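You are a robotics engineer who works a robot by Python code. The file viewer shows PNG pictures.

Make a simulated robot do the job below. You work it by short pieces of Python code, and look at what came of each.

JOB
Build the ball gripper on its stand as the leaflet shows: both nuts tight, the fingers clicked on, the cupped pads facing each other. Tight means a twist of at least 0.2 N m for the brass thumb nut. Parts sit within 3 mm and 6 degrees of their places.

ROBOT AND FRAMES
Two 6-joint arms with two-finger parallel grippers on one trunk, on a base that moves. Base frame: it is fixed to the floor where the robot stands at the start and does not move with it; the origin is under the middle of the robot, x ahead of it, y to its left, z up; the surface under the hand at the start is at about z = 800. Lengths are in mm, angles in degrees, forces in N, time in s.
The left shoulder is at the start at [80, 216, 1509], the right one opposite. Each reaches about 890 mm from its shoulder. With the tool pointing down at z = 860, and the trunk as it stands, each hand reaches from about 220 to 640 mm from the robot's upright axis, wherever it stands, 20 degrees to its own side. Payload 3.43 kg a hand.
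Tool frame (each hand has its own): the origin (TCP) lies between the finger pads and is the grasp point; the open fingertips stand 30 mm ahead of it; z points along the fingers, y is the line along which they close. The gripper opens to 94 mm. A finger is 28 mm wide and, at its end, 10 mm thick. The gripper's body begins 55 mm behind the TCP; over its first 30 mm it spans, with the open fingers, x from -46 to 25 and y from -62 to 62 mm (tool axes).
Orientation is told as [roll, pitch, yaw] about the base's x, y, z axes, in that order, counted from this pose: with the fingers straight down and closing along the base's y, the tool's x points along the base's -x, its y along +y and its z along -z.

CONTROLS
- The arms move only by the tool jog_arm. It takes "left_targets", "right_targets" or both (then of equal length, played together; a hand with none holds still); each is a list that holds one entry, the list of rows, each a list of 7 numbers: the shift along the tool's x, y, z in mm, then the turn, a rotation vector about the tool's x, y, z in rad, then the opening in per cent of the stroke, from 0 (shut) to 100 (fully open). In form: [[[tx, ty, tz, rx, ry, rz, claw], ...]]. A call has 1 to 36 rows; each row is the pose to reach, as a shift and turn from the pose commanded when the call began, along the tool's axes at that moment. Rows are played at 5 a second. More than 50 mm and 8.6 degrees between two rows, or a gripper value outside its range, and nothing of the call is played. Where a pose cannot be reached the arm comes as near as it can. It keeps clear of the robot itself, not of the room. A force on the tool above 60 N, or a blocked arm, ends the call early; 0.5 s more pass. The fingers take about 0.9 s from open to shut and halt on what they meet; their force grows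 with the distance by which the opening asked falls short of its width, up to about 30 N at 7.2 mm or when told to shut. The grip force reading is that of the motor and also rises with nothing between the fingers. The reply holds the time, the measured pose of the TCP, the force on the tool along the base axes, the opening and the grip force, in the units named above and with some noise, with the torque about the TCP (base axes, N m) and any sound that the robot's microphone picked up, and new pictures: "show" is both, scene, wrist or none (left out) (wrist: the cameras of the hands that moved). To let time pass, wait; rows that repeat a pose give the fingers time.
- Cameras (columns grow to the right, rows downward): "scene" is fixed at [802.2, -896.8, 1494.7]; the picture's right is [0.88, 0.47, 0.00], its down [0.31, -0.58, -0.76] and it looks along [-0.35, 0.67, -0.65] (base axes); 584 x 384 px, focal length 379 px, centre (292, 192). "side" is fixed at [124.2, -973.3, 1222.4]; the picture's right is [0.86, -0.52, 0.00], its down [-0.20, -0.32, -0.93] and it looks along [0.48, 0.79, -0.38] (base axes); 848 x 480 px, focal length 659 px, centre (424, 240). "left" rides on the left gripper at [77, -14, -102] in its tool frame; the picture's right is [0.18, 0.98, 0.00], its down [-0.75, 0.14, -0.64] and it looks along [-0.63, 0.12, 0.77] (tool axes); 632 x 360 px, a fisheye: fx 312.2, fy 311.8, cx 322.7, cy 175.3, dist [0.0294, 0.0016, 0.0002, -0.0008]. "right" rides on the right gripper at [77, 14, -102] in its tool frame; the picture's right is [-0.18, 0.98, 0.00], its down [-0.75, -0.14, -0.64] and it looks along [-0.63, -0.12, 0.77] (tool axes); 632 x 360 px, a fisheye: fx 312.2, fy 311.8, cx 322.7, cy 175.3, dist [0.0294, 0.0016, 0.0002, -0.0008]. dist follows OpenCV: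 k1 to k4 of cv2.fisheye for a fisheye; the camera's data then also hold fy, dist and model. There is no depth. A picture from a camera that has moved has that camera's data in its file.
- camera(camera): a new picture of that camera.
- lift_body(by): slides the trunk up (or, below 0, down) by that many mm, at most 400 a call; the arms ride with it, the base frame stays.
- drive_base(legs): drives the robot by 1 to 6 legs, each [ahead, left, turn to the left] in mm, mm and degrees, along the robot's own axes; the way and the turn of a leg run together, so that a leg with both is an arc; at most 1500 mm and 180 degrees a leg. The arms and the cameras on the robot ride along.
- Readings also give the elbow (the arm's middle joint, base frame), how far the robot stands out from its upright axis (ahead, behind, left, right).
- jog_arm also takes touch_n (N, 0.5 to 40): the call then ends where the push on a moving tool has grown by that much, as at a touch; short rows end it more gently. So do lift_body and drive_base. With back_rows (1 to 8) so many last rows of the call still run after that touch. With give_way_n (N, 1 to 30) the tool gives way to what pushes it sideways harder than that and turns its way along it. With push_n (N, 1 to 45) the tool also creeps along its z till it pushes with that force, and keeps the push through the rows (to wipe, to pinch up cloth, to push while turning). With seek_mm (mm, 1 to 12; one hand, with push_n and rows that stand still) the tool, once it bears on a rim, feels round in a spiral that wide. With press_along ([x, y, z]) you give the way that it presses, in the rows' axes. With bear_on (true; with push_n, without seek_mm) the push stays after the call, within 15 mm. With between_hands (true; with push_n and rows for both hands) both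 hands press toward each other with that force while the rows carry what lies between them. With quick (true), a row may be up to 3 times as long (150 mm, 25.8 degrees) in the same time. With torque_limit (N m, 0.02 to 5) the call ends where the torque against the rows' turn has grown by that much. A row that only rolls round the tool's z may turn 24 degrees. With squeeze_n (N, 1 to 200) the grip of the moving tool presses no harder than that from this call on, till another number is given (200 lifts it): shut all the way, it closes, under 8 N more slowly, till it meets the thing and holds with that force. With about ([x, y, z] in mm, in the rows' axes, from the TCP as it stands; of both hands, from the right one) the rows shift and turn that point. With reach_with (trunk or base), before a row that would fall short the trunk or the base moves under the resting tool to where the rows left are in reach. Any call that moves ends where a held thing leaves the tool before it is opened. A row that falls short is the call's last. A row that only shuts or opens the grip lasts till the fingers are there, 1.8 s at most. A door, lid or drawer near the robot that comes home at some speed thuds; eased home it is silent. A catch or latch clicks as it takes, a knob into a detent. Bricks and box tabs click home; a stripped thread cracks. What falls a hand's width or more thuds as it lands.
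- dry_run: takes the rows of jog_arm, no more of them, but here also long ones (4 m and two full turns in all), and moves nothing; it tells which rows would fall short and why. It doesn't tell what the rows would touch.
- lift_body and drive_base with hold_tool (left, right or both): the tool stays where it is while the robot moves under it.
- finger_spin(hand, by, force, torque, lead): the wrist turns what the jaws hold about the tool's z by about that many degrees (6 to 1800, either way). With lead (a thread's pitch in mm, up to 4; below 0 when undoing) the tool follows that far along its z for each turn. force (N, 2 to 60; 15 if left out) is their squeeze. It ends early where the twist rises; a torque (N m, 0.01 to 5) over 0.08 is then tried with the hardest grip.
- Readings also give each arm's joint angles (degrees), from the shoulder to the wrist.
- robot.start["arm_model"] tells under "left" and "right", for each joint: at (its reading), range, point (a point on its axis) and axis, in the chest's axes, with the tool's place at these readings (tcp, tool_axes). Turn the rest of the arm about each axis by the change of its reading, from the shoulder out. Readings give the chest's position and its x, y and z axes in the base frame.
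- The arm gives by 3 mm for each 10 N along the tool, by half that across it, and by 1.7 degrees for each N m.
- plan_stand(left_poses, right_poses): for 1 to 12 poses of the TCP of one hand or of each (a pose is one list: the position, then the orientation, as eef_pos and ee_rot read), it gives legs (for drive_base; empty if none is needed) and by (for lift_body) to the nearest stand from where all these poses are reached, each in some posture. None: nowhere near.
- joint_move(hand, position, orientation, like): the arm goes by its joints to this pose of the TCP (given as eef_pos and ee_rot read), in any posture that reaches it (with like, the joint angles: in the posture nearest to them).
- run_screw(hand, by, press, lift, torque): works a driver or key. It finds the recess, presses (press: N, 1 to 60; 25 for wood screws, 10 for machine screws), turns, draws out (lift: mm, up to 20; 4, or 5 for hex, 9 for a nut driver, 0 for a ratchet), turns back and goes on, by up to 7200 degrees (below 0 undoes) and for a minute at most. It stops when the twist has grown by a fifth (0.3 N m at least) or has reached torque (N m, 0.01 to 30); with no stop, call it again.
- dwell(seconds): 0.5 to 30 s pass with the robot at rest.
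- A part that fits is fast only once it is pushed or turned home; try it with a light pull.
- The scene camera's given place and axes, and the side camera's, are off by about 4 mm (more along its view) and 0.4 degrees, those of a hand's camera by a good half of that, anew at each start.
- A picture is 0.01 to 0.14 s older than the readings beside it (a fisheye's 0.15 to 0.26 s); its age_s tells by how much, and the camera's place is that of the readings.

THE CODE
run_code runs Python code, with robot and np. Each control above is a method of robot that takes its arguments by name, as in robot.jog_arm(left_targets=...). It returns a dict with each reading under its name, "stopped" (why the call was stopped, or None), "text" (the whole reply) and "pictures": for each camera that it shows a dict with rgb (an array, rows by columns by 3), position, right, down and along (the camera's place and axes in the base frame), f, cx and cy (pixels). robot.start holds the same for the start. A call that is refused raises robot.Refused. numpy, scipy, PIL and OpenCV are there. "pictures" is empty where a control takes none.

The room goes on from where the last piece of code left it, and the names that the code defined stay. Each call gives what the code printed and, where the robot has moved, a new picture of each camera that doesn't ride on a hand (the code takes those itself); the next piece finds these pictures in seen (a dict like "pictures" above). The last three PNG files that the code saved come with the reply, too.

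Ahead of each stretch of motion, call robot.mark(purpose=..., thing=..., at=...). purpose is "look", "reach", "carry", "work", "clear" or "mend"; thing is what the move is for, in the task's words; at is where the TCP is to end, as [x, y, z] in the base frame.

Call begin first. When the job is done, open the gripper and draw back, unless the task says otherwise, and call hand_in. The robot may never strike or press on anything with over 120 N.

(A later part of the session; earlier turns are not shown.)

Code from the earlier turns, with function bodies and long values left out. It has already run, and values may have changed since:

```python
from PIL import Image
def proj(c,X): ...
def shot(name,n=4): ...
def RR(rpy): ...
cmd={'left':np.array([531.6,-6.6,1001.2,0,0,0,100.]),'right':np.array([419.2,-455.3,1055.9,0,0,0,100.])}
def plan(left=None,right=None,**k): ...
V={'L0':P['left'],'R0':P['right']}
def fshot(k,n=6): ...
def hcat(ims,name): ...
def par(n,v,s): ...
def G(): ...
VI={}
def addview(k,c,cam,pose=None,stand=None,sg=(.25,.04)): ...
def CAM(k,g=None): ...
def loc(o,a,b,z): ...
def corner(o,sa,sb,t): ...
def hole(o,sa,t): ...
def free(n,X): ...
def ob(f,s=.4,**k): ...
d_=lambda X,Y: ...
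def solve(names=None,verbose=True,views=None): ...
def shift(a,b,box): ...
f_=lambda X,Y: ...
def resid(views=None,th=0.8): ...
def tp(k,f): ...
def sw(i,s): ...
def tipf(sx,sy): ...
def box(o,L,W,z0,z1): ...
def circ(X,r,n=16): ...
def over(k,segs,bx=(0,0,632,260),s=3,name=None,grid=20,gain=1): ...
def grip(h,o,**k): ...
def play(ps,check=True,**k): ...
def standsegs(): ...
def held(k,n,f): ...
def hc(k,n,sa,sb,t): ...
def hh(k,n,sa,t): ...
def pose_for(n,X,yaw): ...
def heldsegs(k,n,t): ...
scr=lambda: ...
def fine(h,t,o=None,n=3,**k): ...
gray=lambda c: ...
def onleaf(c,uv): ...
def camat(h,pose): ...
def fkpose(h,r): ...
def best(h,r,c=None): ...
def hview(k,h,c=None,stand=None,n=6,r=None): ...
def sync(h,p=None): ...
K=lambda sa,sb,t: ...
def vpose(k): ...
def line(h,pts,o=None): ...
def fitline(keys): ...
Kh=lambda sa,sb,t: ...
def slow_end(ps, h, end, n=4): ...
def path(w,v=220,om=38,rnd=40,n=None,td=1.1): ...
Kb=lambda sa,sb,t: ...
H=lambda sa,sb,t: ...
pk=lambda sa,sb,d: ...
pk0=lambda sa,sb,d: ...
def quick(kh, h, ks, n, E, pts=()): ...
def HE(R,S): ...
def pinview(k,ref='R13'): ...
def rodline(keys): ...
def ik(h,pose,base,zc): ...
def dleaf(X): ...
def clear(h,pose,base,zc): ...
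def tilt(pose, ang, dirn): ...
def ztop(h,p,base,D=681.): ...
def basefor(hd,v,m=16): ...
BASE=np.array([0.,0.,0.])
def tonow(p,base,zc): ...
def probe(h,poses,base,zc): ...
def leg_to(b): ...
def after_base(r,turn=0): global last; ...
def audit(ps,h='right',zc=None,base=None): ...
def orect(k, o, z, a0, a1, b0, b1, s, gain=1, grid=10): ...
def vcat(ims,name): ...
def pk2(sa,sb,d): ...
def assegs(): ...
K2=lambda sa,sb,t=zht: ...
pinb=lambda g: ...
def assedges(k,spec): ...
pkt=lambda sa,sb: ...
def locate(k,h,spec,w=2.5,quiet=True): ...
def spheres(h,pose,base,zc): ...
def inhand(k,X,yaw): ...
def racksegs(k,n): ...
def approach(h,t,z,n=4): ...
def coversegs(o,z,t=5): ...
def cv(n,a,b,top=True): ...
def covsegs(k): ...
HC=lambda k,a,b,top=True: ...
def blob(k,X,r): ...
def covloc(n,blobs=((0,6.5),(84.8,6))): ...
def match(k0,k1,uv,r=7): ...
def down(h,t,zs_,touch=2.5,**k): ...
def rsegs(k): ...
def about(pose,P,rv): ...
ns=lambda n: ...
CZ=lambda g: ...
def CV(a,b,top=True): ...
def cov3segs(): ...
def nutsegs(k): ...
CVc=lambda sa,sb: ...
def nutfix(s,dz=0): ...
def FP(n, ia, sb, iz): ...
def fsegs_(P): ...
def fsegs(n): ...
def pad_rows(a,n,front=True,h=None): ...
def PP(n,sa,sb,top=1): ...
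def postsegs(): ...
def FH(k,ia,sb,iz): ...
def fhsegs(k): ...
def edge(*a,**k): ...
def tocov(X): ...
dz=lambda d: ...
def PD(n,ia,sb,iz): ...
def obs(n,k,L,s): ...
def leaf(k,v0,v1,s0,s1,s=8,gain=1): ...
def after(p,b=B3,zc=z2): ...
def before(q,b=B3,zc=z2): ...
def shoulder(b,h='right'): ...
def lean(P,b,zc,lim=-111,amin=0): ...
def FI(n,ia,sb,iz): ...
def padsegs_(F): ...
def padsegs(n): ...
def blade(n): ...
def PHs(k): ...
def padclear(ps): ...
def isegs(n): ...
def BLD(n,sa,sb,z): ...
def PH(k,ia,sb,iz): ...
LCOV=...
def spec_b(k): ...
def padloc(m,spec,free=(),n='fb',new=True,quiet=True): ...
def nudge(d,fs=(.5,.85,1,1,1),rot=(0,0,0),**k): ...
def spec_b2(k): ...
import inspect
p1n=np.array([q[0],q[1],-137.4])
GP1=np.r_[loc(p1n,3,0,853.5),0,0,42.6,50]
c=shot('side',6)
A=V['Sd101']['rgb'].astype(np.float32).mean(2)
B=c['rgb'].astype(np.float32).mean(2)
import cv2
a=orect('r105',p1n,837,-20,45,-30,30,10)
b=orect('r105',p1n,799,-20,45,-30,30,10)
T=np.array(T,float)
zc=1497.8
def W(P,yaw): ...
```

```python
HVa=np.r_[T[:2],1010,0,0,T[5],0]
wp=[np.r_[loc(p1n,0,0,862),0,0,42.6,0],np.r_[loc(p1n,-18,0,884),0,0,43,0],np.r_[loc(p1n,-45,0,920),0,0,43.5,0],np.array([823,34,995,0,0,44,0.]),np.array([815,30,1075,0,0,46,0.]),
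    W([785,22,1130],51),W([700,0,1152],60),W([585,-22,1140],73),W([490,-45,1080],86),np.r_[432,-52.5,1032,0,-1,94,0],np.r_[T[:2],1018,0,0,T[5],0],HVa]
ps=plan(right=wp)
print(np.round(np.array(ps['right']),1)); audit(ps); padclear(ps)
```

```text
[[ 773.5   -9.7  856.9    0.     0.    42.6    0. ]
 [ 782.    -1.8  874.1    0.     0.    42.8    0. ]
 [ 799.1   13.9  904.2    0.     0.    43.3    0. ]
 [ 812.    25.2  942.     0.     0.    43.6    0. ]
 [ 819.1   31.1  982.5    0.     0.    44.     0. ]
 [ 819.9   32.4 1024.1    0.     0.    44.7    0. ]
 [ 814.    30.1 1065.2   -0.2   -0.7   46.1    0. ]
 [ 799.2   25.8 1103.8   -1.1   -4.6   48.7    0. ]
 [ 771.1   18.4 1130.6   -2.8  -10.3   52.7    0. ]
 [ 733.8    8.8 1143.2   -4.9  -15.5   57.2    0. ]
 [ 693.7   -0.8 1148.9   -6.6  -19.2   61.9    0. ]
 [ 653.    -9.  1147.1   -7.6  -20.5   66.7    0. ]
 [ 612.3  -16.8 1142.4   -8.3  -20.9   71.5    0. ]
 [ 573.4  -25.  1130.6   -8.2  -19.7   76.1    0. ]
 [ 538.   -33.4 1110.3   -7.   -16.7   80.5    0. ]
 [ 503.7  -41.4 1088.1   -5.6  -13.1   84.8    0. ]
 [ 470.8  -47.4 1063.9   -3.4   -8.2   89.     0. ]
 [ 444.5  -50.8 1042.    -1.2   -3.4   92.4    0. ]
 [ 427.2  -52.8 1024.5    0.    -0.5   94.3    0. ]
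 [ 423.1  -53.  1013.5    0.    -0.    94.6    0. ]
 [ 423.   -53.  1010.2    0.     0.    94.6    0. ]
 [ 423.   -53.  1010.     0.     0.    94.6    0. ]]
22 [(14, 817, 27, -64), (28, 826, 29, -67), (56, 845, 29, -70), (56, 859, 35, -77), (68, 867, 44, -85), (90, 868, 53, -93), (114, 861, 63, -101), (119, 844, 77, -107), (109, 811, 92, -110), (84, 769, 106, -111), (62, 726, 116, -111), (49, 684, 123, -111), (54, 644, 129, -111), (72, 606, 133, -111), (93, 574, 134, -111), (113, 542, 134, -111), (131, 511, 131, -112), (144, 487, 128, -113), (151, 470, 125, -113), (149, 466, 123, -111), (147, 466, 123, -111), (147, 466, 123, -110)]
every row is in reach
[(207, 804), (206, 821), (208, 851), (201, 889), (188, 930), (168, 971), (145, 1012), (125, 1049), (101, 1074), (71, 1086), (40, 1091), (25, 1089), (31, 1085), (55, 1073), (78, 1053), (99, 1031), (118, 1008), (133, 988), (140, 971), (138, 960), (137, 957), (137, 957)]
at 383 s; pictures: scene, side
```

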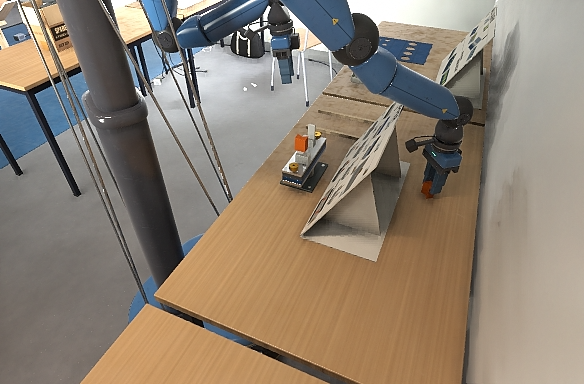

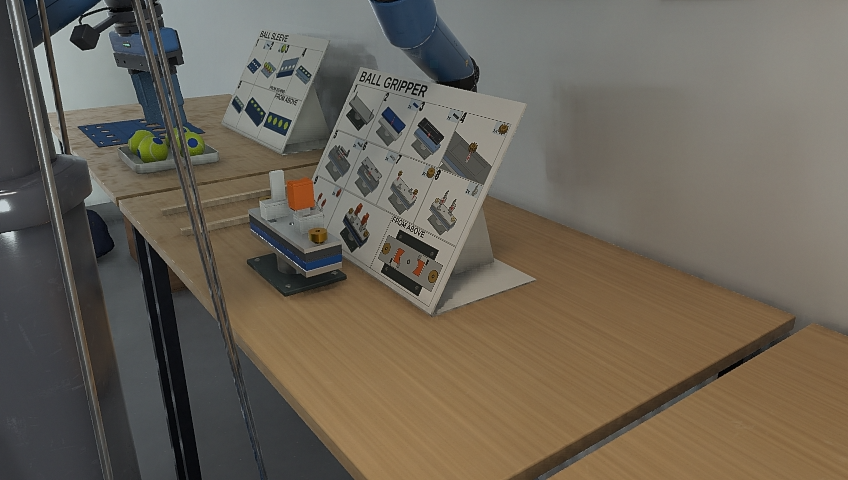

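```python
for k in list(VI.keys())[-60:]:
    if VI[k][1] is not None: print(k,np.round(VI[k][1],1))
def boxpts(p,bx):
    R_=RR(p) if False else None
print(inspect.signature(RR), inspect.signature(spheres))
```

```text
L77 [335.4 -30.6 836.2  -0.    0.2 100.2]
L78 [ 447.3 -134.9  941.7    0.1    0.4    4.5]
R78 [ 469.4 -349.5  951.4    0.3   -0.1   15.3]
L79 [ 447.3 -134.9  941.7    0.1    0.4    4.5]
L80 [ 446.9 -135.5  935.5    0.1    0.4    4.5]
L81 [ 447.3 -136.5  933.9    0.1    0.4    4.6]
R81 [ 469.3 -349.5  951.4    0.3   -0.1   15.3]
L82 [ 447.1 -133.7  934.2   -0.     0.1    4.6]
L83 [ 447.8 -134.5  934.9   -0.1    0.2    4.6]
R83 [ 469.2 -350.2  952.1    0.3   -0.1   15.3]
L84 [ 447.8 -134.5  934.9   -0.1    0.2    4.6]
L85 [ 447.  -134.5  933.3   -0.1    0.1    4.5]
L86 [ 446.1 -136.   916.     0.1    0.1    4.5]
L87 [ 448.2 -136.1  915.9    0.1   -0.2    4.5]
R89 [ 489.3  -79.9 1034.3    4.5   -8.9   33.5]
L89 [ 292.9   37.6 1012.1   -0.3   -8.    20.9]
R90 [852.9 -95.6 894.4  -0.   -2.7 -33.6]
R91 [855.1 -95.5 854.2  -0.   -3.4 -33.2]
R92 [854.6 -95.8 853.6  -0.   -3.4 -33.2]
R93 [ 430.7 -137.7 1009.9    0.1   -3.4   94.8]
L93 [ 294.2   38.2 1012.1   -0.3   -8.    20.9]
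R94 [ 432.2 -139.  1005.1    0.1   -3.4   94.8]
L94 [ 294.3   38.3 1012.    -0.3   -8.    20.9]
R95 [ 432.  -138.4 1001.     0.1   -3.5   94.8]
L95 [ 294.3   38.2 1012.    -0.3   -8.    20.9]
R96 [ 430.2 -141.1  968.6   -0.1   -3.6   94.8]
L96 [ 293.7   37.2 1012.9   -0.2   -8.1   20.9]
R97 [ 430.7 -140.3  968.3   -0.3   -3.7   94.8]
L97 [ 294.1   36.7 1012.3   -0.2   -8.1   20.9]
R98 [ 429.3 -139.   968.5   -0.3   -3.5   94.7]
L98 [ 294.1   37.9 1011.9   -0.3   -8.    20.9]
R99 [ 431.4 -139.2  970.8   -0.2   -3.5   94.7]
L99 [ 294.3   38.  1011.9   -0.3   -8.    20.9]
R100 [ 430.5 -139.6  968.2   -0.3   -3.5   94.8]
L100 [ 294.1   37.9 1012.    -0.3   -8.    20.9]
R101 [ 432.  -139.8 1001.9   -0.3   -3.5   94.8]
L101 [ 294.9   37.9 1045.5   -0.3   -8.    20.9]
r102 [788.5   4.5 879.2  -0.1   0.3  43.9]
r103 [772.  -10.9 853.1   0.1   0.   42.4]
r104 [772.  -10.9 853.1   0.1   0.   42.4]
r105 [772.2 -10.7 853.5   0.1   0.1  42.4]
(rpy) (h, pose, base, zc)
at 383 s; pictures: none, as the robot has not moved
```

```python
ps['right']=list(ps['right'])+[ps['right'][-1].copy()]
robot.mark(purpose='carry',thing='second cupped pad',at=[float(T[0]),float(T[1]),966.5])
r=play(ps)
hview('R106','right',stand='B3'); hview('L106','left',stand='B3'); addview('Sd106',fshot('side'),'side') if False else None
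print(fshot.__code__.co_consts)
```

```text
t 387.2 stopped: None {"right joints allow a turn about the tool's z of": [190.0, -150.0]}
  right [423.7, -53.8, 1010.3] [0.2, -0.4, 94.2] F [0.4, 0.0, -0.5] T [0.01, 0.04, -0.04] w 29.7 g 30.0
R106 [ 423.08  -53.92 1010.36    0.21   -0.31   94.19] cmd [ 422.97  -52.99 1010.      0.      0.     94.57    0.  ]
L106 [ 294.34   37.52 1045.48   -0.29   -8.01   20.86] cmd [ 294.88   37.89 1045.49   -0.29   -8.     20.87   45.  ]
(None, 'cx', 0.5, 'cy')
at 387 s; pictures: scene, side
```

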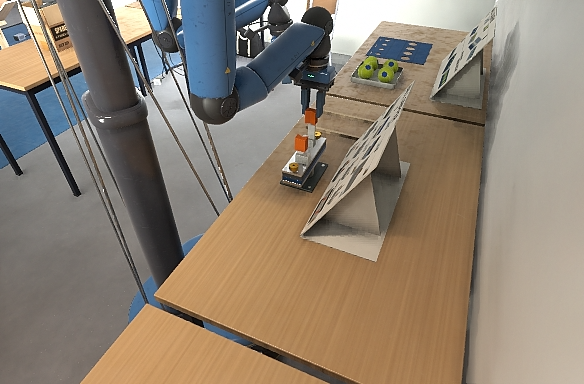

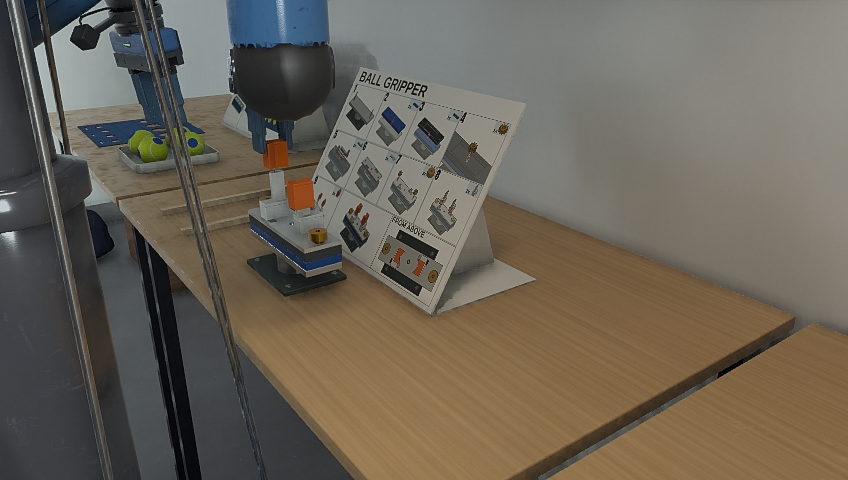

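```python
addview('Sd106',fshot('side'),'side')
import dis
s=spec_b('R101')
print(type(s), len(s))
for grp in s:
    print(len(grp))
    for e in grp: print('   ',[ (x if not callable(x) else x.__qualname__) for x in e])
def allsegs(k): return list(cov3segs())+list(isegs('fa'))+list(isegs('fb'))+list(PHs(k))
a=over('R106',allsegs('R106'),(200,0,440,200),5)
a.save('a111.png')
b=over('L106',allsegs('R106'),(300,0,632,260),4); 
c=over('Sd106',allsegs('R106'),(245,125,330,225),9)
Image.fromarray(V['L106']['rgb'].astype(np.uint8)).resize((1264,720),Image.LANCZOS).save('a112.png'); c.save('a113.png')
```

```text
<class 'tuple'> 3
9
    ['CV.<locals>.<lambda>', 'CV.<locals>.<lambda>', 0.1, 0.22, 6]
    ['CV.<locals>.<lambda>', 'CV.<locals>.<lambda>', 0.1, 0.42, 10]
    ['CV.<locals>.<lambda>', 'CV.<locals>.<lambda>', 0.2, 0.8, 4]
    ['BLD.<locals>.<lambda>', 'BLD.<locals>.<lambda>', 0.1, 0.75, 5]
    ['BLD.<locals>.<lambda>', 'BLD.<locals>.<lambda>', 0.1, 0.8, 6]
    ['BLD.<locals>.<lambda>', 'BLD.<locals>.<lambda>', 0.2, 0.9, 6]
    ['FI.<locals>.<lambda>', 'FI.<locals>.<lambda>', 0.1, 0.9, 5]
    ['FI.<locals>.<lambda>', 'FI.<locals>.<lambda>', 0.04, 0.28, 4]
    ['held.<locals>.F_', 'held.<locals>.F_', 0.1, 0.9, 8]
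12
    ['CV.<locals>.<lambda>', 'CV.<locals>.<lambda>', 0.05, 0.6, 12]
    ['CV.<locals>.<lambda>', 'CV.<locals>.<lambda>', 0.8, 0.98, 6]
    ['CV.<locals>.<lambda>', 'CV.<locals>.<lambda>', 0.05, 0.4, 5]
    ['CV.<locals>.<lambda>', 'CV.<locals>.<lambda>', 0.42, 0.52, 4]
    ['CV.<locals>.<lambda>', 'CV.<locals>.<lambda>', 0.03, 0.25, 4]
    ['BLD.<locals>.<lambda>', 'BLD.<locals>.<lambda>', 0.25, 0.95, 7]
    ['BLD.<locals>.<lambda>', 'BLD.<locals>.<lambda>', 0.15, 0.9, 6]
    ['FI.<locals>.<lambda>', 'FI.<locals>.<lambda>', 0.6, 0.8, 3]
    ['held.<locals>.F_', 'held.<locals>.F_', 0.08, 0.5, 5]
    ['held.<locals>.F_', 'held.<locals>.F_', 0.05, 0.25, 4]
    ['held.<locals>.F_', 'held.<locals>.F_', 0.1, 0.9, 8]
    ['held.<locals>.F_', 'held.<locals>.F_', 0.3, 0.8, 4]
5
    ['held.<locals>.F_', 'held.<locals>.F_', 0.1, 0.9, 8]
    ['held.<locals>.F_', 'held.<locals>.F_', 0.05, 0.45, 5]
    ['held.<locals>.F_', 'held.<locals>.F_', 0.05, 0.35, 4]
    ['BLD.<locals>.<lambda>', 'BLD.<locals>.<lambda>', 0.2, 0.9, 7]
    ['BLD.<locals>.<lambda>', 'BLD.<locals>.<lambda>', 0.1, 0.9, 7]
at 387 s; pictures: a111.png, a112.png, a113.png
```

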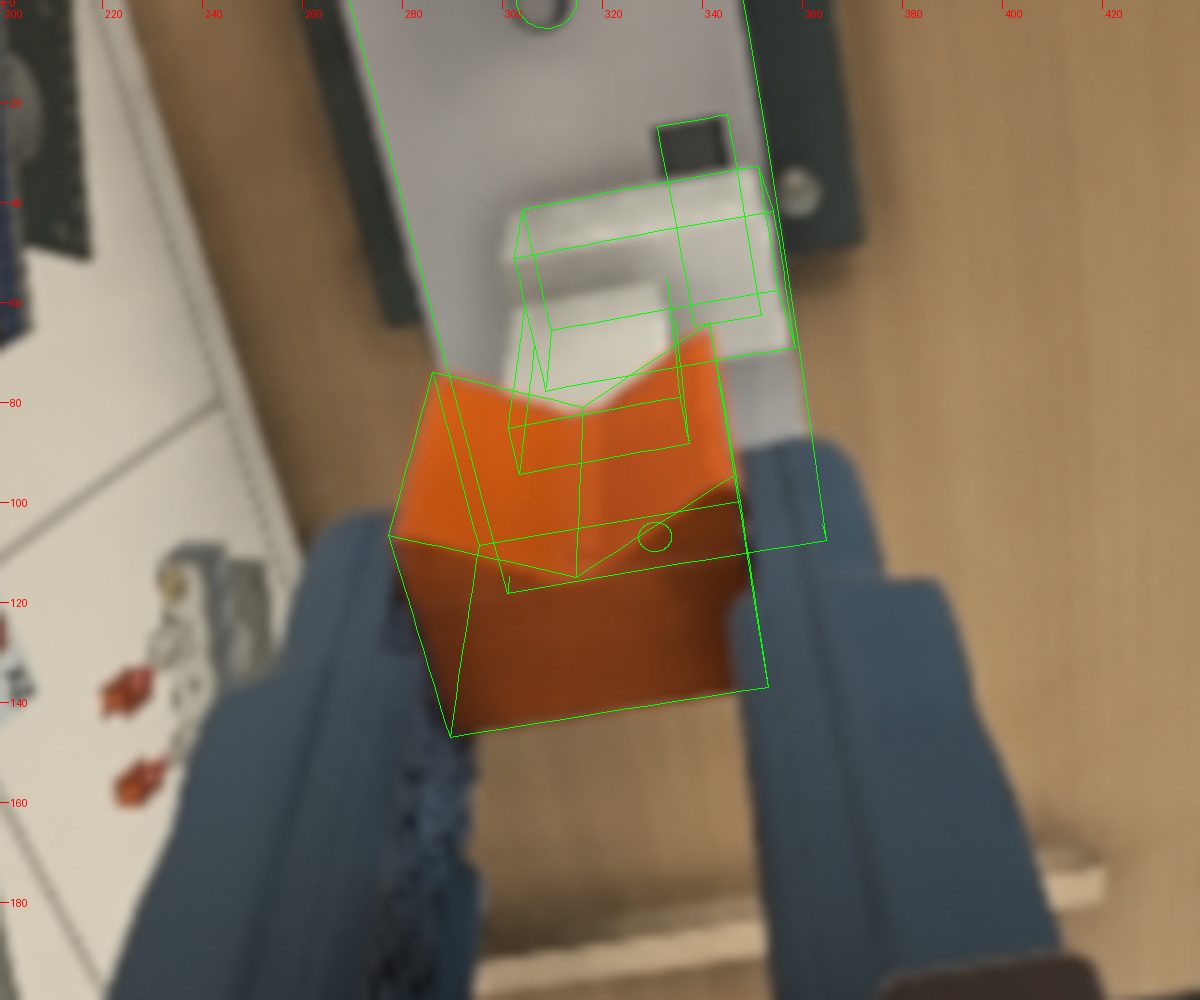

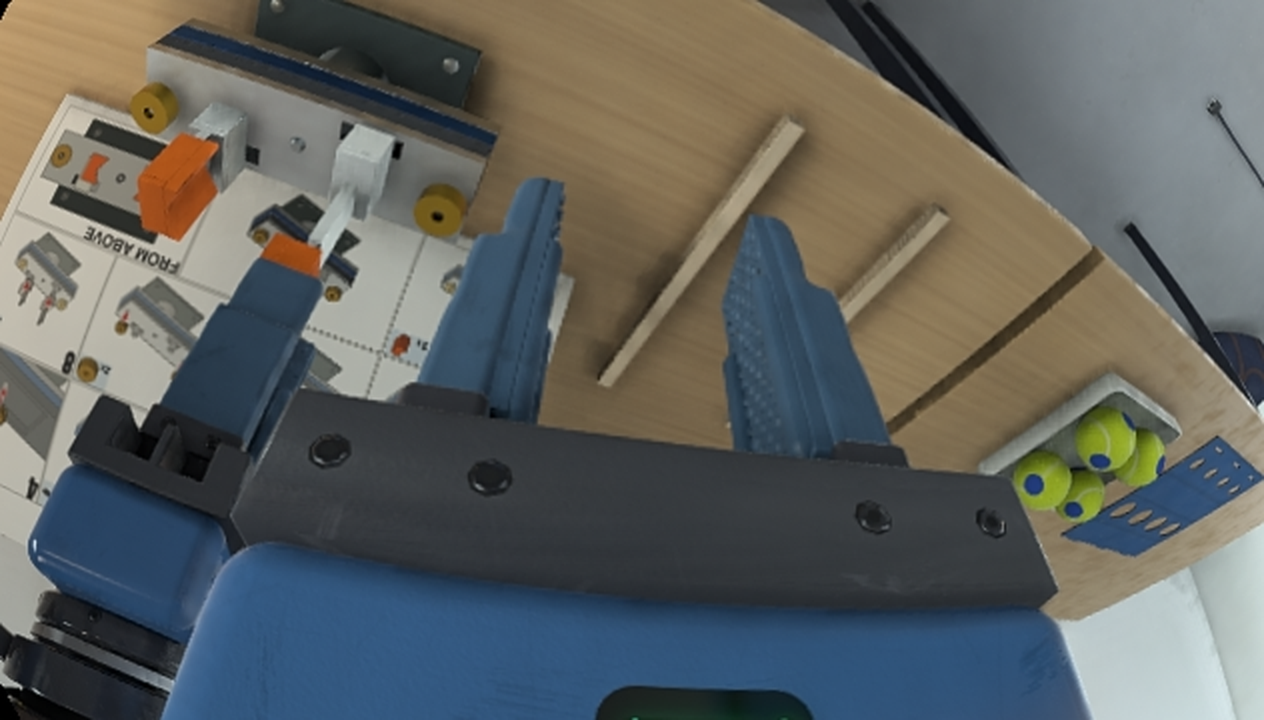

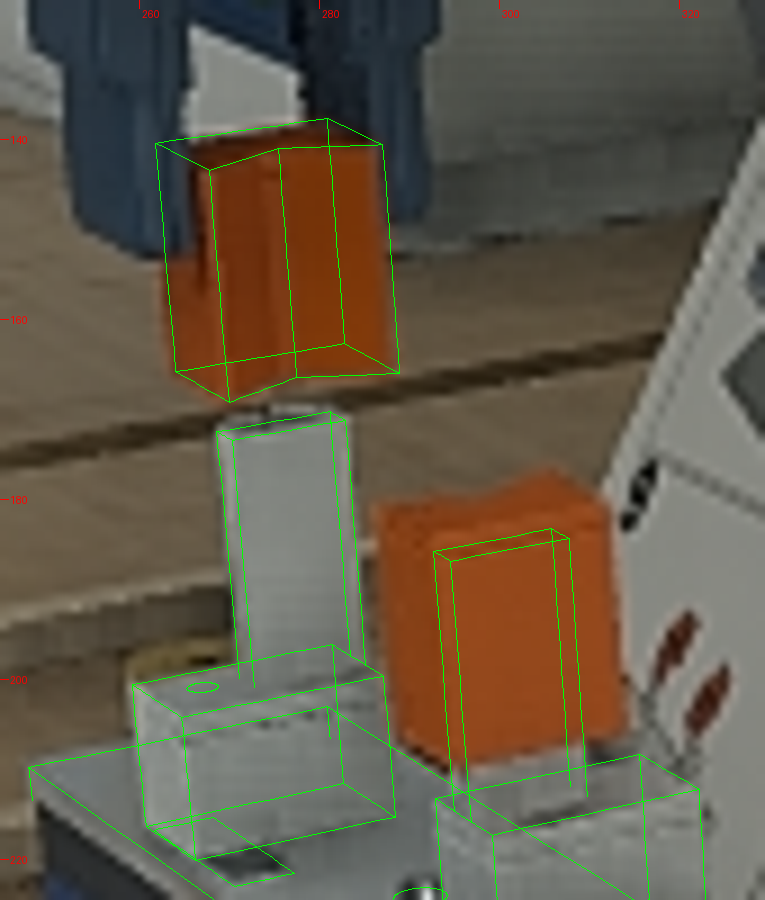

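```python
from PIL import ImageDraw
def lab(k,bx,s,segs,pts,gain=1):
    im=over(k,segs,bx,s,gain=gain); d=ImageDraw.Draw(im); g=G()
    for nm,f in pts:
        u=proj(CAM(k),np.array(f(g))); u=np.ravel(u)
        d.text(((u[0]-bx[0]+.5)*s,(u[1]-bx[1]+.5)*s),nm,fill=(255,255,0) if nm[0]=='P' else (0,0,255))
    return im
k='R106'
pts=[('P%d%+d%d'%(ia,sb,iz),PH(k,ia,sb,iz)) for ia in (0,1) for sb in(-1,1) for iz in (0,)]+[('B%+d%+d'%(sa,sb),BLD('fa',sa,sb,45)) for sa in(-1,1) for sb in (-1,1)]+[('F%d%+d%d'%(ia,sb,iz),FI('fa',ia,sb,iz)) for ia in (0,1) for sb in(-1,1) for iz in (0,1)]
g=G()
for nm,f in pts: print(nm,np.round(f(g),1))
for ia in (0,1,2):
    try: print(ia,np.round(PH(k,ia,1,0)(g),1),np.round(PH(k,ia,0,1)(g),1))
    except Exception as e: print(ia,e)
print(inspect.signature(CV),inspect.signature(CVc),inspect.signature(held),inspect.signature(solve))
for grp in s:
    for e in grp: print(np.round(tocov(e[0](g)),1),np.round(tocov(e[1](g)),1),e[2:])
    print()
b=lab('L106',(60,0,260,170),6,allsegs(k),pts); b.save('a114.png')
over('L106',[],(120,50,210,150),10).save('a115.png')
over('Sd106',[],(245,125,330,225),10,gain=1.4).save('a116.png')
```

```text
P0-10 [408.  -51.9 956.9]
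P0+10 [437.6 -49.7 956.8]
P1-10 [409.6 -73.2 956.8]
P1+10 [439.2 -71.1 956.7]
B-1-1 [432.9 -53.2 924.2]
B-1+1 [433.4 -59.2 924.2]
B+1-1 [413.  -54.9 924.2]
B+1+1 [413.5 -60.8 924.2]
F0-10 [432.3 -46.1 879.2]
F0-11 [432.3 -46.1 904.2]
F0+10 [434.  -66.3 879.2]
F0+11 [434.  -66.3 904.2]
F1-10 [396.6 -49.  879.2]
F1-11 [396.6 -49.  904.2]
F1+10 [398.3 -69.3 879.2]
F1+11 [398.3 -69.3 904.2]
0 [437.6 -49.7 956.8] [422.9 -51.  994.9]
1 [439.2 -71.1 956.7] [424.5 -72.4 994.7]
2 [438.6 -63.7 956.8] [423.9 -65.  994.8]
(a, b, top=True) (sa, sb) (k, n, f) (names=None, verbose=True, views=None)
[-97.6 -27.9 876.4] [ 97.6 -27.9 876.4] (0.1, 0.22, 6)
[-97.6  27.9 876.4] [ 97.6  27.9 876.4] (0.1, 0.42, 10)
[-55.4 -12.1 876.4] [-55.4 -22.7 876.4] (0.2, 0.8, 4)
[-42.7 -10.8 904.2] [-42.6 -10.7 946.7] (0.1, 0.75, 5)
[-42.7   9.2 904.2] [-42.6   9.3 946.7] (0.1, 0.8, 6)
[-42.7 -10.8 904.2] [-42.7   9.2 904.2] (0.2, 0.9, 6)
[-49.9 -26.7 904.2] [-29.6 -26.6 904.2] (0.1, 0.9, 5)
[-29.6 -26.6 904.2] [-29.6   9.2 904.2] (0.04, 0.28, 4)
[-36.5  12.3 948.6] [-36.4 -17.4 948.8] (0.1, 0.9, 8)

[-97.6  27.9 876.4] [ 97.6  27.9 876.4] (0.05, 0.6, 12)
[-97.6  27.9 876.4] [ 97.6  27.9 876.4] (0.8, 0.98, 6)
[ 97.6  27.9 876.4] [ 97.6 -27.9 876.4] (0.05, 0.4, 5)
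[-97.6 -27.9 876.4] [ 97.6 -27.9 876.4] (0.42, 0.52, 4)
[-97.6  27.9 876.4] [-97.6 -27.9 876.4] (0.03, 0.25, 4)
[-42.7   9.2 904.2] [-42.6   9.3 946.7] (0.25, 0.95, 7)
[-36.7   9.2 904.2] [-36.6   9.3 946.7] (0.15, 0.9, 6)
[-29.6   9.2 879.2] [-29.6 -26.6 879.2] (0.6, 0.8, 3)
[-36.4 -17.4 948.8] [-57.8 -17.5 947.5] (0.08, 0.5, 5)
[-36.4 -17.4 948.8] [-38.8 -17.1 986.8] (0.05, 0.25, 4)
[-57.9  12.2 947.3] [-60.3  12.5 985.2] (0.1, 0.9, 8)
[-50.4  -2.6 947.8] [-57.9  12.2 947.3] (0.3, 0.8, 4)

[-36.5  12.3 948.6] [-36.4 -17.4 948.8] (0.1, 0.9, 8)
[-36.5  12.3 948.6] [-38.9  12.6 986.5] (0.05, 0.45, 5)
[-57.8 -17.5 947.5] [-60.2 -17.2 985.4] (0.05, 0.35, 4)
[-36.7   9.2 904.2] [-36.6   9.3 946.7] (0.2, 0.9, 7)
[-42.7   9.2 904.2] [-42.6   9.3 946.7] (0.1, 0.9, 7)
at 387 s; pictures: a114.png, a115.png, a116.png
```

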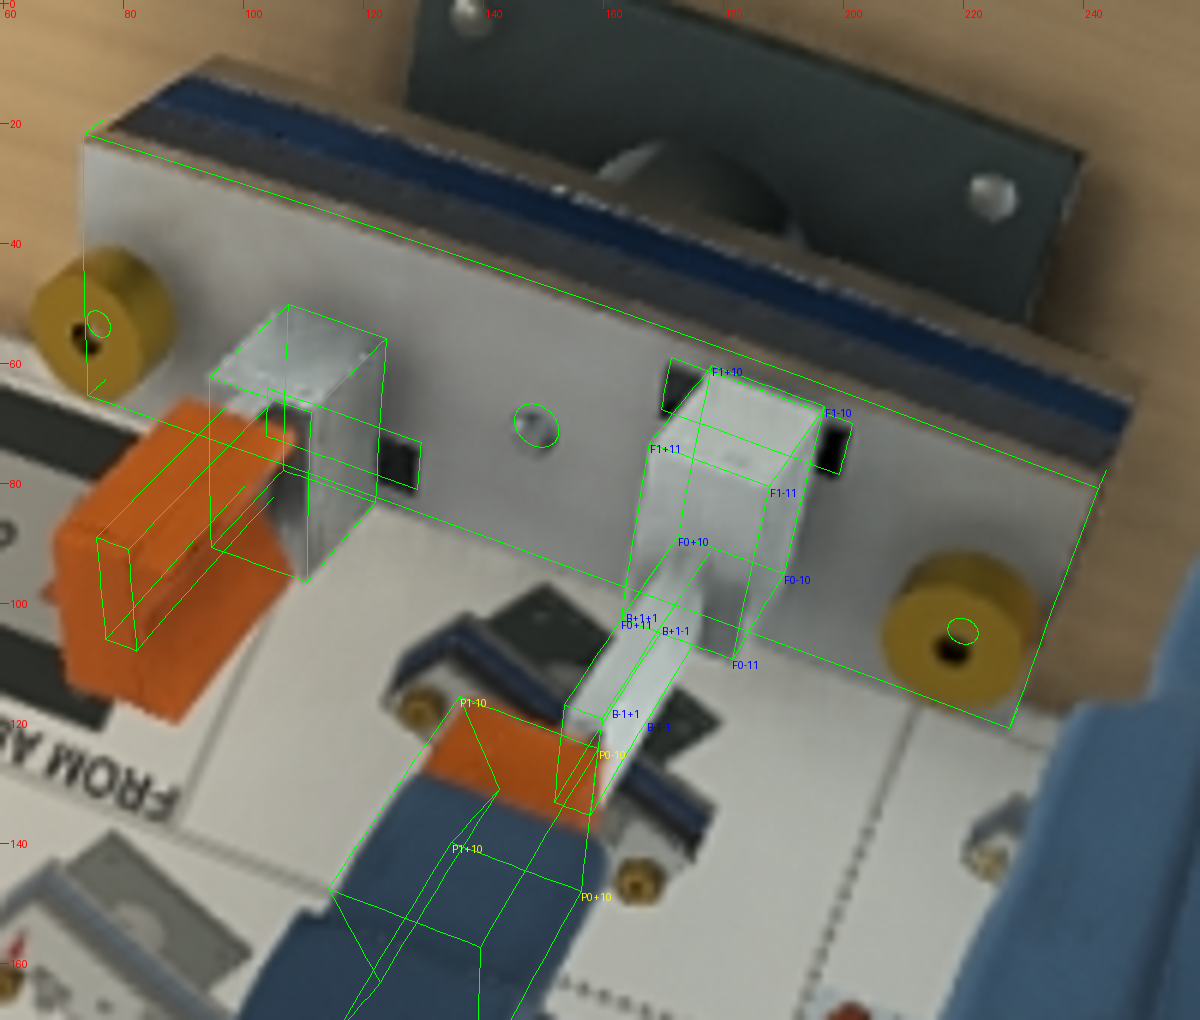

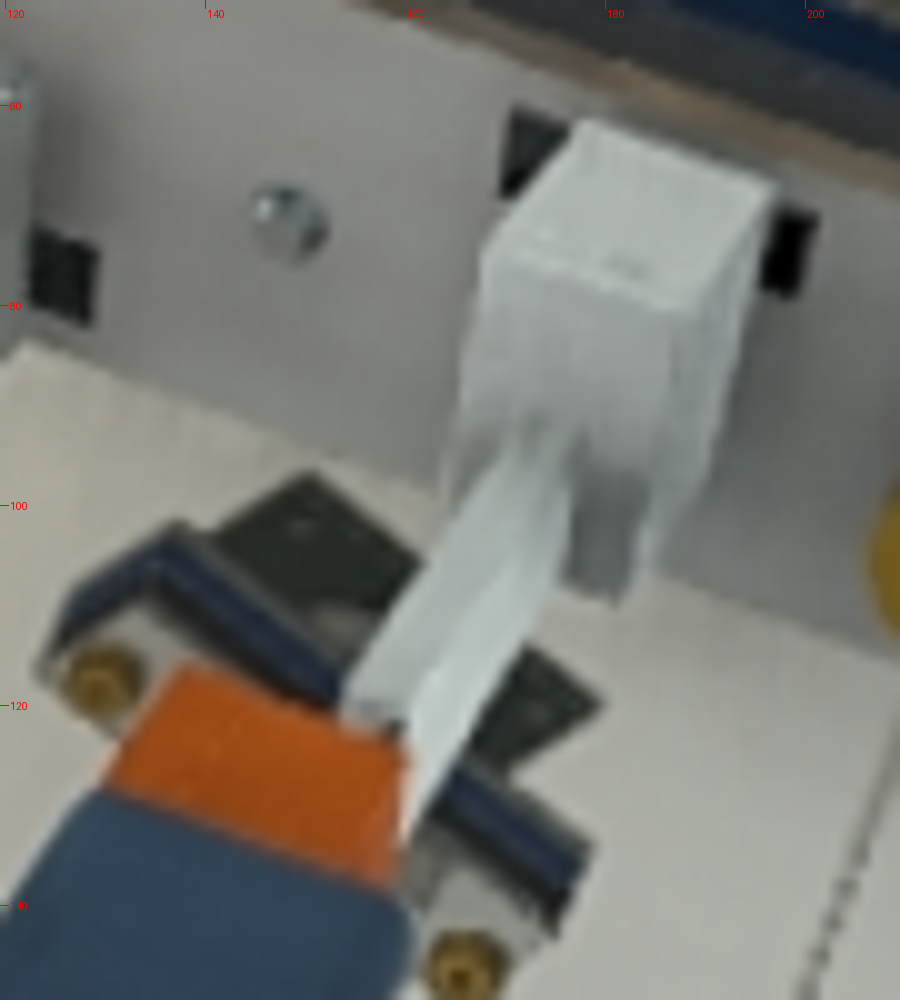

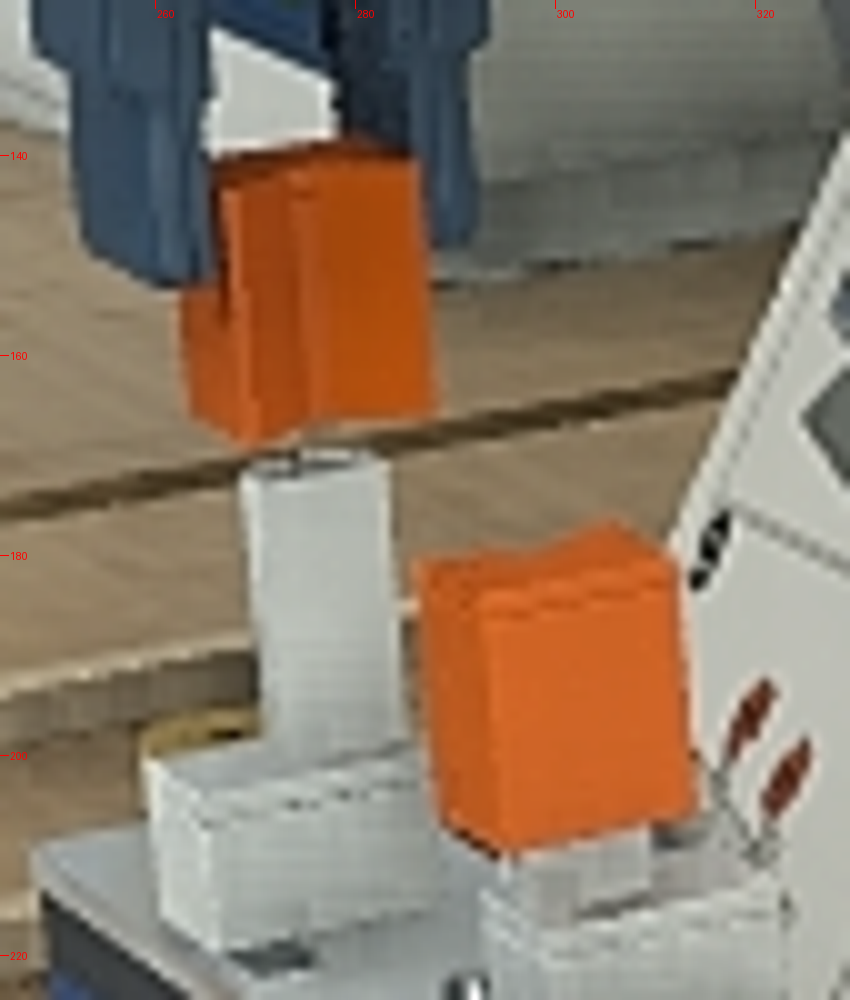

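```python
def spec_a(k):
    n='fa'
    Bv=lambda sa,sb,t0,t1,m:(BLD(n,sa,sb,25),BLD(n,sa,sb,67.5),t0,t1,m)
    Pv=lambda ia,sb,t0,t1,m:(PH(k,ia,sb,0),PH(k,ia,sb,1),t0,t1,m)
    R_=[(CVc(-1,-1),CVc(1,-1),.53,.72,7),(CVc(-1,1),CVc(1,1),.52,.62,5),(CV(24.6,12.1),CV(24.6,22.7),.2,.8,3),
        Bv(-1,1,.08,.45,4),Bv(1,1,.08,.35,3),(BLD(n,-1,1,25),BLD(n,1,1,25),.15,.8,6),(FI(n,0,1,0),FI(n,1,1,0),.1,.5,4),
        (PH(k,0,-1,1),PH(k,0,1,1),.2,.85,7),Pv(1,1,.08,.7,6),Pv(1,-1,.1,.7,5)]
    L_=list(LCOV)+[Bv(1,1,.5,.95,6),Bv(-1,-1,.55,.85,4),(FI(n,1,1,0),FI(n,1,1,1),.15,.9,4),(FI(n,1,-1,0),FI(n,0,-1,0),.1,.6,5),(FI(n,1,1,1),FI(n,0,1,1),.05,.45,4),
        (PH(k,0,-1,0),PH(k,1,-1,0),.35,.9,6),Pv(1,-1,.06,.36,5),(PH(k,0,-1,0),PH(k,0,1,0),.08,.45,5)]
    S_=[Pv(0,-1,.05,.42,5),Pv(1,1,.05,.55,6),(PH(k,0,-1,0),PH(k,1,-1,0),.2,.8,3),Bv(1,-1,.15,.9,7),Bv(-1,1,.35,.9,6)]
    return R_,L_,S_
print(G()['fa'])
o=padloc(106,spec_a,n='fa',new=False)
print(G()['pH'],G()['fa'],o)
```

```text
[424.11 -56.95 184.7 ]
vR106 [-1.02  0.41 -1.39 -0.01  0.01 -0.  ] +- [0.14 0.15 0.31 0.05 0.05 0.05]
vL106 [-0.77 -0.51 -0.71  0.04  0.02 -0.02] +- [0.37 0.2  0.45 0.05 0.05 0.05]
{'L106': 0.36, 'R106': 0.28, 'Sd106': 0.19}
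hand [ 422.23  -53.63 1007.91    0.22   -0.3    94.11] slot [422.31 -57.35 955.44] blade [423.21 -57.03 949.2 ] off [-0.9  -0.32  6.24]
[  -3.99   -0.02  -52.46    0.11    0.06 -179.92] [424.11 -56.95 184.7 ] [-0.9  -0.32  6.24]
at 387 s; pictures: none, as the robot has not moved
```

```python
pH_init=G()['pH'].copy()
o=padloc(106,spec_a,free=('pH',),n='fa',new=False)
print(G()['pH'],o,cmd['right'])
a=over('R106',allsegs('R106'),(260,10,380,160),6)
b=over('L106',allsegs('R106'),(120,50,210,150),9)
hcat([a,b],'a117.png')
```

```text
vR106 [-1.02  0.26 -1.1  -0.    0.01  0.  ] +- [0.14 0.19 0.39 0.05 0.05 0.05]
vL106 [-0.76 -0.49 -0.76  0.03  0.02 -0.02] +- [0.37 0.2  0.45 0.05 0.05 0.05]
pH [  -3.71    0.01  -52.8     0.18    0.1  -179.98] +- [0.2  0.11 0.31 0.26 0.34 0.27]
{'L106': 0.34, 'R106': 0.25, 'Sd106': 0.21}
hand [ 422.22  -53.78 1008.21    0.22   -0.3    94.11] slot [422.26 -57.21 955.39] blade [423.21 -57.03 949.2 ] off [-0.95 -0.19  6.19]
[  -3.71    0.01  -52.8     0.18    0.1  -179.98] [-0.95 -0.19  6.19] [ 422.22  -53.78 1008.21    0.22   -0.3    94.11    0.  ]
at 387 s; pictures: a117.png
```

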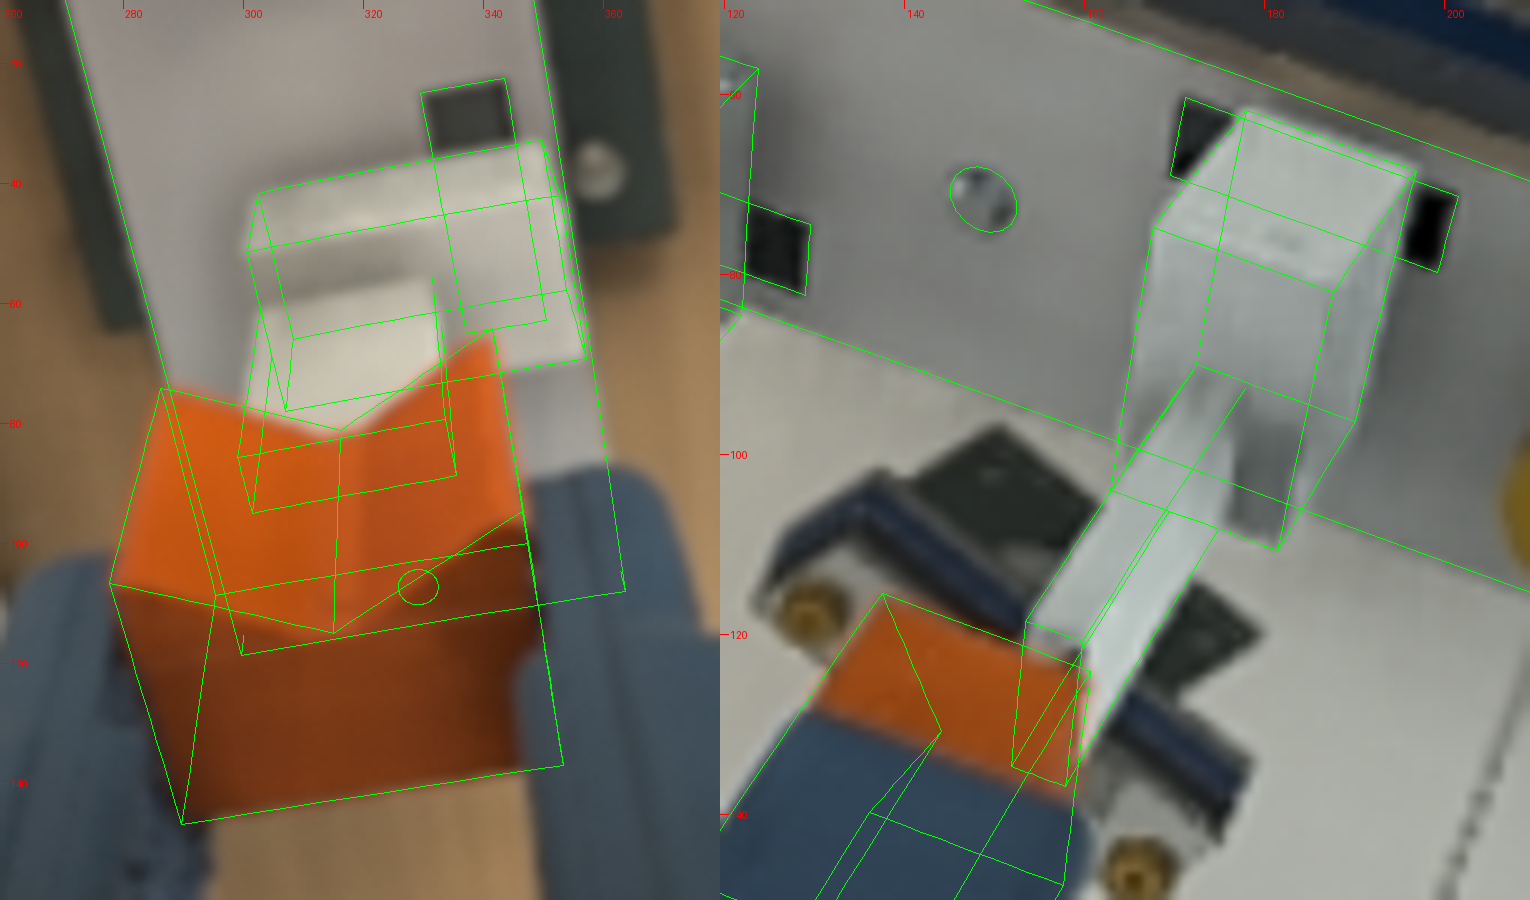

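```python
Tg=np.array(pose_for('pH',blade('fa')+np.array([0,0,2.0]),-85.3),float); Tg[5]=(Tg[5]+180)%360-180
d=Tg[:6]-cmd['right'][:6]; print(d)
robot.mark(purpose='carry',thing='second cupped pad',at=[float(Tg[0]),float(Tg[1]),967.0])
nudge(d[:3],rot=d[3:])
o=padloc(107,spec_a,n='fa')
a=over('R107',allsegs('R107'),(260,10,380,160),6)
b=over('L107',allsegs('R107'),(120,50,210,150),9)
hcat([a,b],'a118.png')
```

```text
[ 0.85  0.56 -4.22 -0.04  0.41  0.57]
t 388.3 stopped: None {'left_mean force': [0.04, 0.24, -0.02], 'right_mean force': [0.31, -0.06, -0.18], "right joints allow a turn about the tool's z of": [190.0, -150.0]}
  right [422.7, -51.9, 1006.5] [0.0, 0.2, 95.3] F [1.7, 0.1, -0.4] T [-0.02, 0.0, 0.0] w 29.7 g 30.3
R107 [ 423.37  -51.91 1006.8    -0.03    0.19   95.21] cmd [ 423.08  -53.22 1003.99    0.18    0.1    94.68    0.  ]
L107 [ 294.26   37.55 1045.52   -0.29   -8.01   20.91] cmd [ 294.88   37.89 1045.49   -0.29   -8.     20.87   45.  ]
vR107 [-1.01 -0.45 -1.28 -0.01  0.01  0.  ] +- [0.14 0.15 0.3  0.05 0.05 0.05]
vL107 [-0.7  -0.72 -0.95  0.04  0.02 -0.03] +- [0.37 0.2  0.45 0.05 0.05 0.05]
{'L107': 0.33, 'R107': 0.27, 'Sd107': 0.22}
hand [ 422.52  -52.49 1004.46   -0.02    0.21   95.13] slot [422.88 -56.37 951.67] blade [423.21 -57.03 949.2 ] off [-0.34  0.66  2.47]
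at 388 s; pictures: scene, side, a118.png
```

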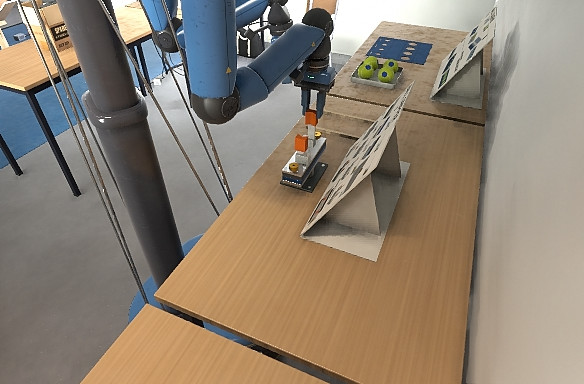

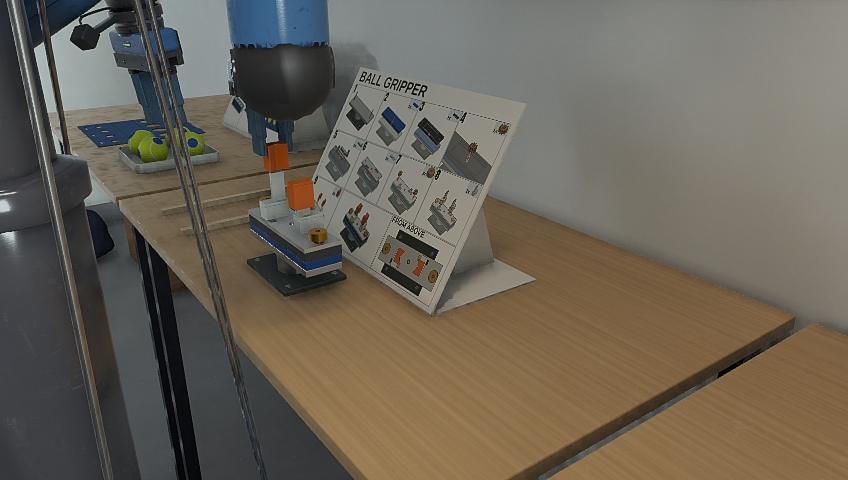

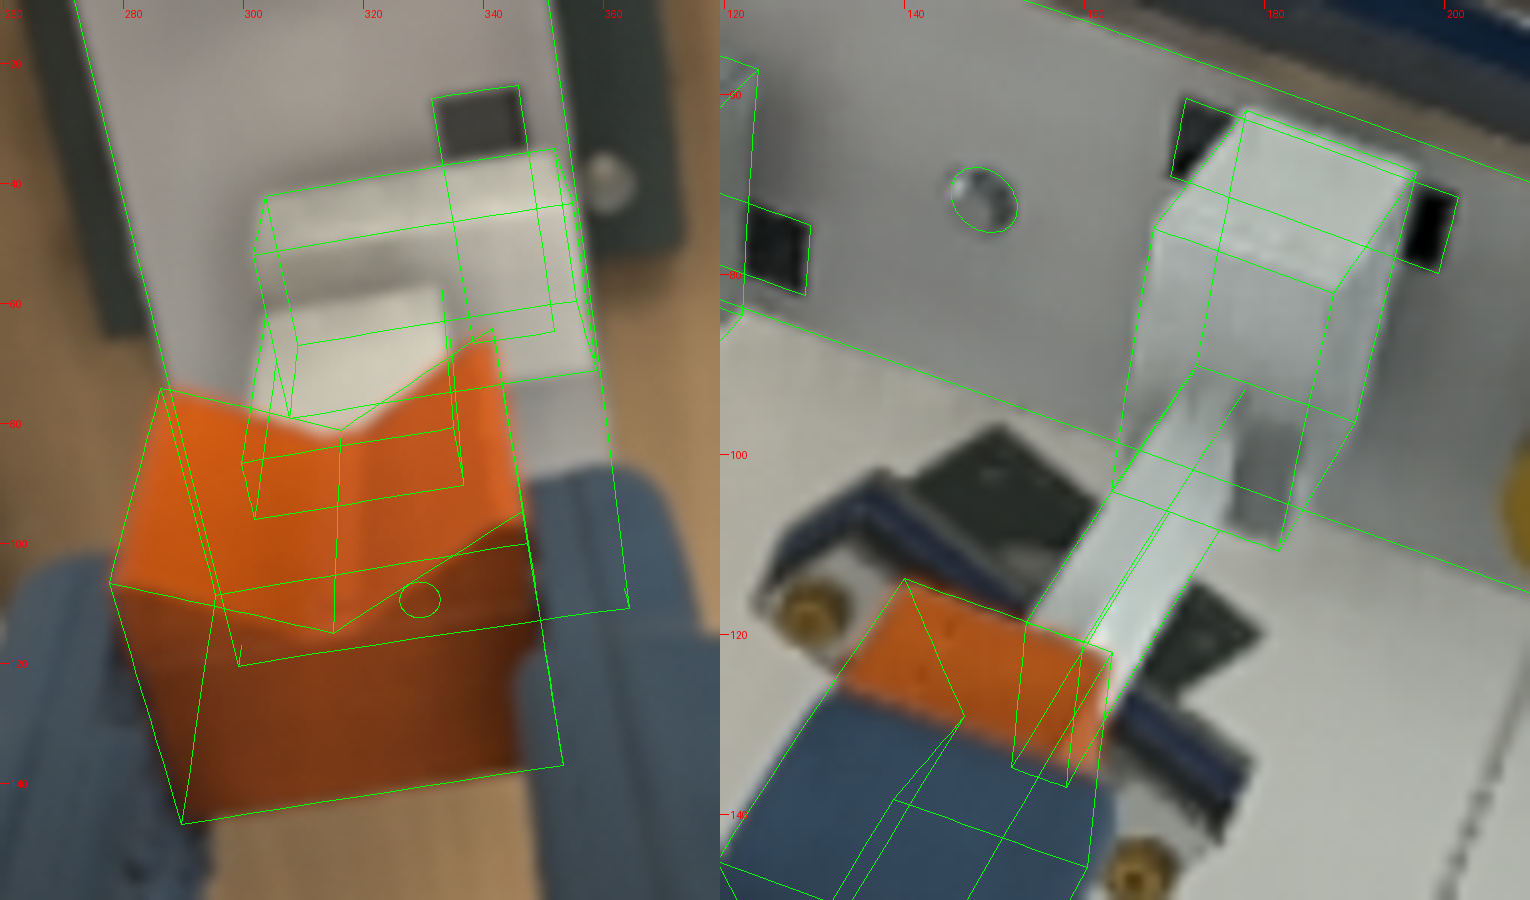

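```python
c0=cmd['right'].copy()
rows=[np.r_[c0[:3]+np.array([0.3,-0.55,dz]),c0[3]+.1,c0[4]-.05,c0[5]-.3] for dz in (-0.9,-2.0,-3.8,-5.5,-5.5,-5.5)]
robot.mark(purpose='carry',thing='second cupped pad',at=[float(rows[-1][0]),float(rows[-1][1]),967.0])
r=play(line('right',rows))
o=padloc(108,spec_a,n='fa')
```

```text
Traceback (most recent call last):
  File "code189", line 4, in <module>
    r=play(line('right',rows))
  File "code19", line 10, in play
    t=dry(ps)
  File "code8", line 35, in dry
    return robot.dry_run(**{h+'_targets':[rows(h,p)] for h,p in ps.items()})['text']
                                          ~~~~^^^^^
TypeError: 'list' object is not callable
at 388 s; pictures: none, as the robot has not moved
```

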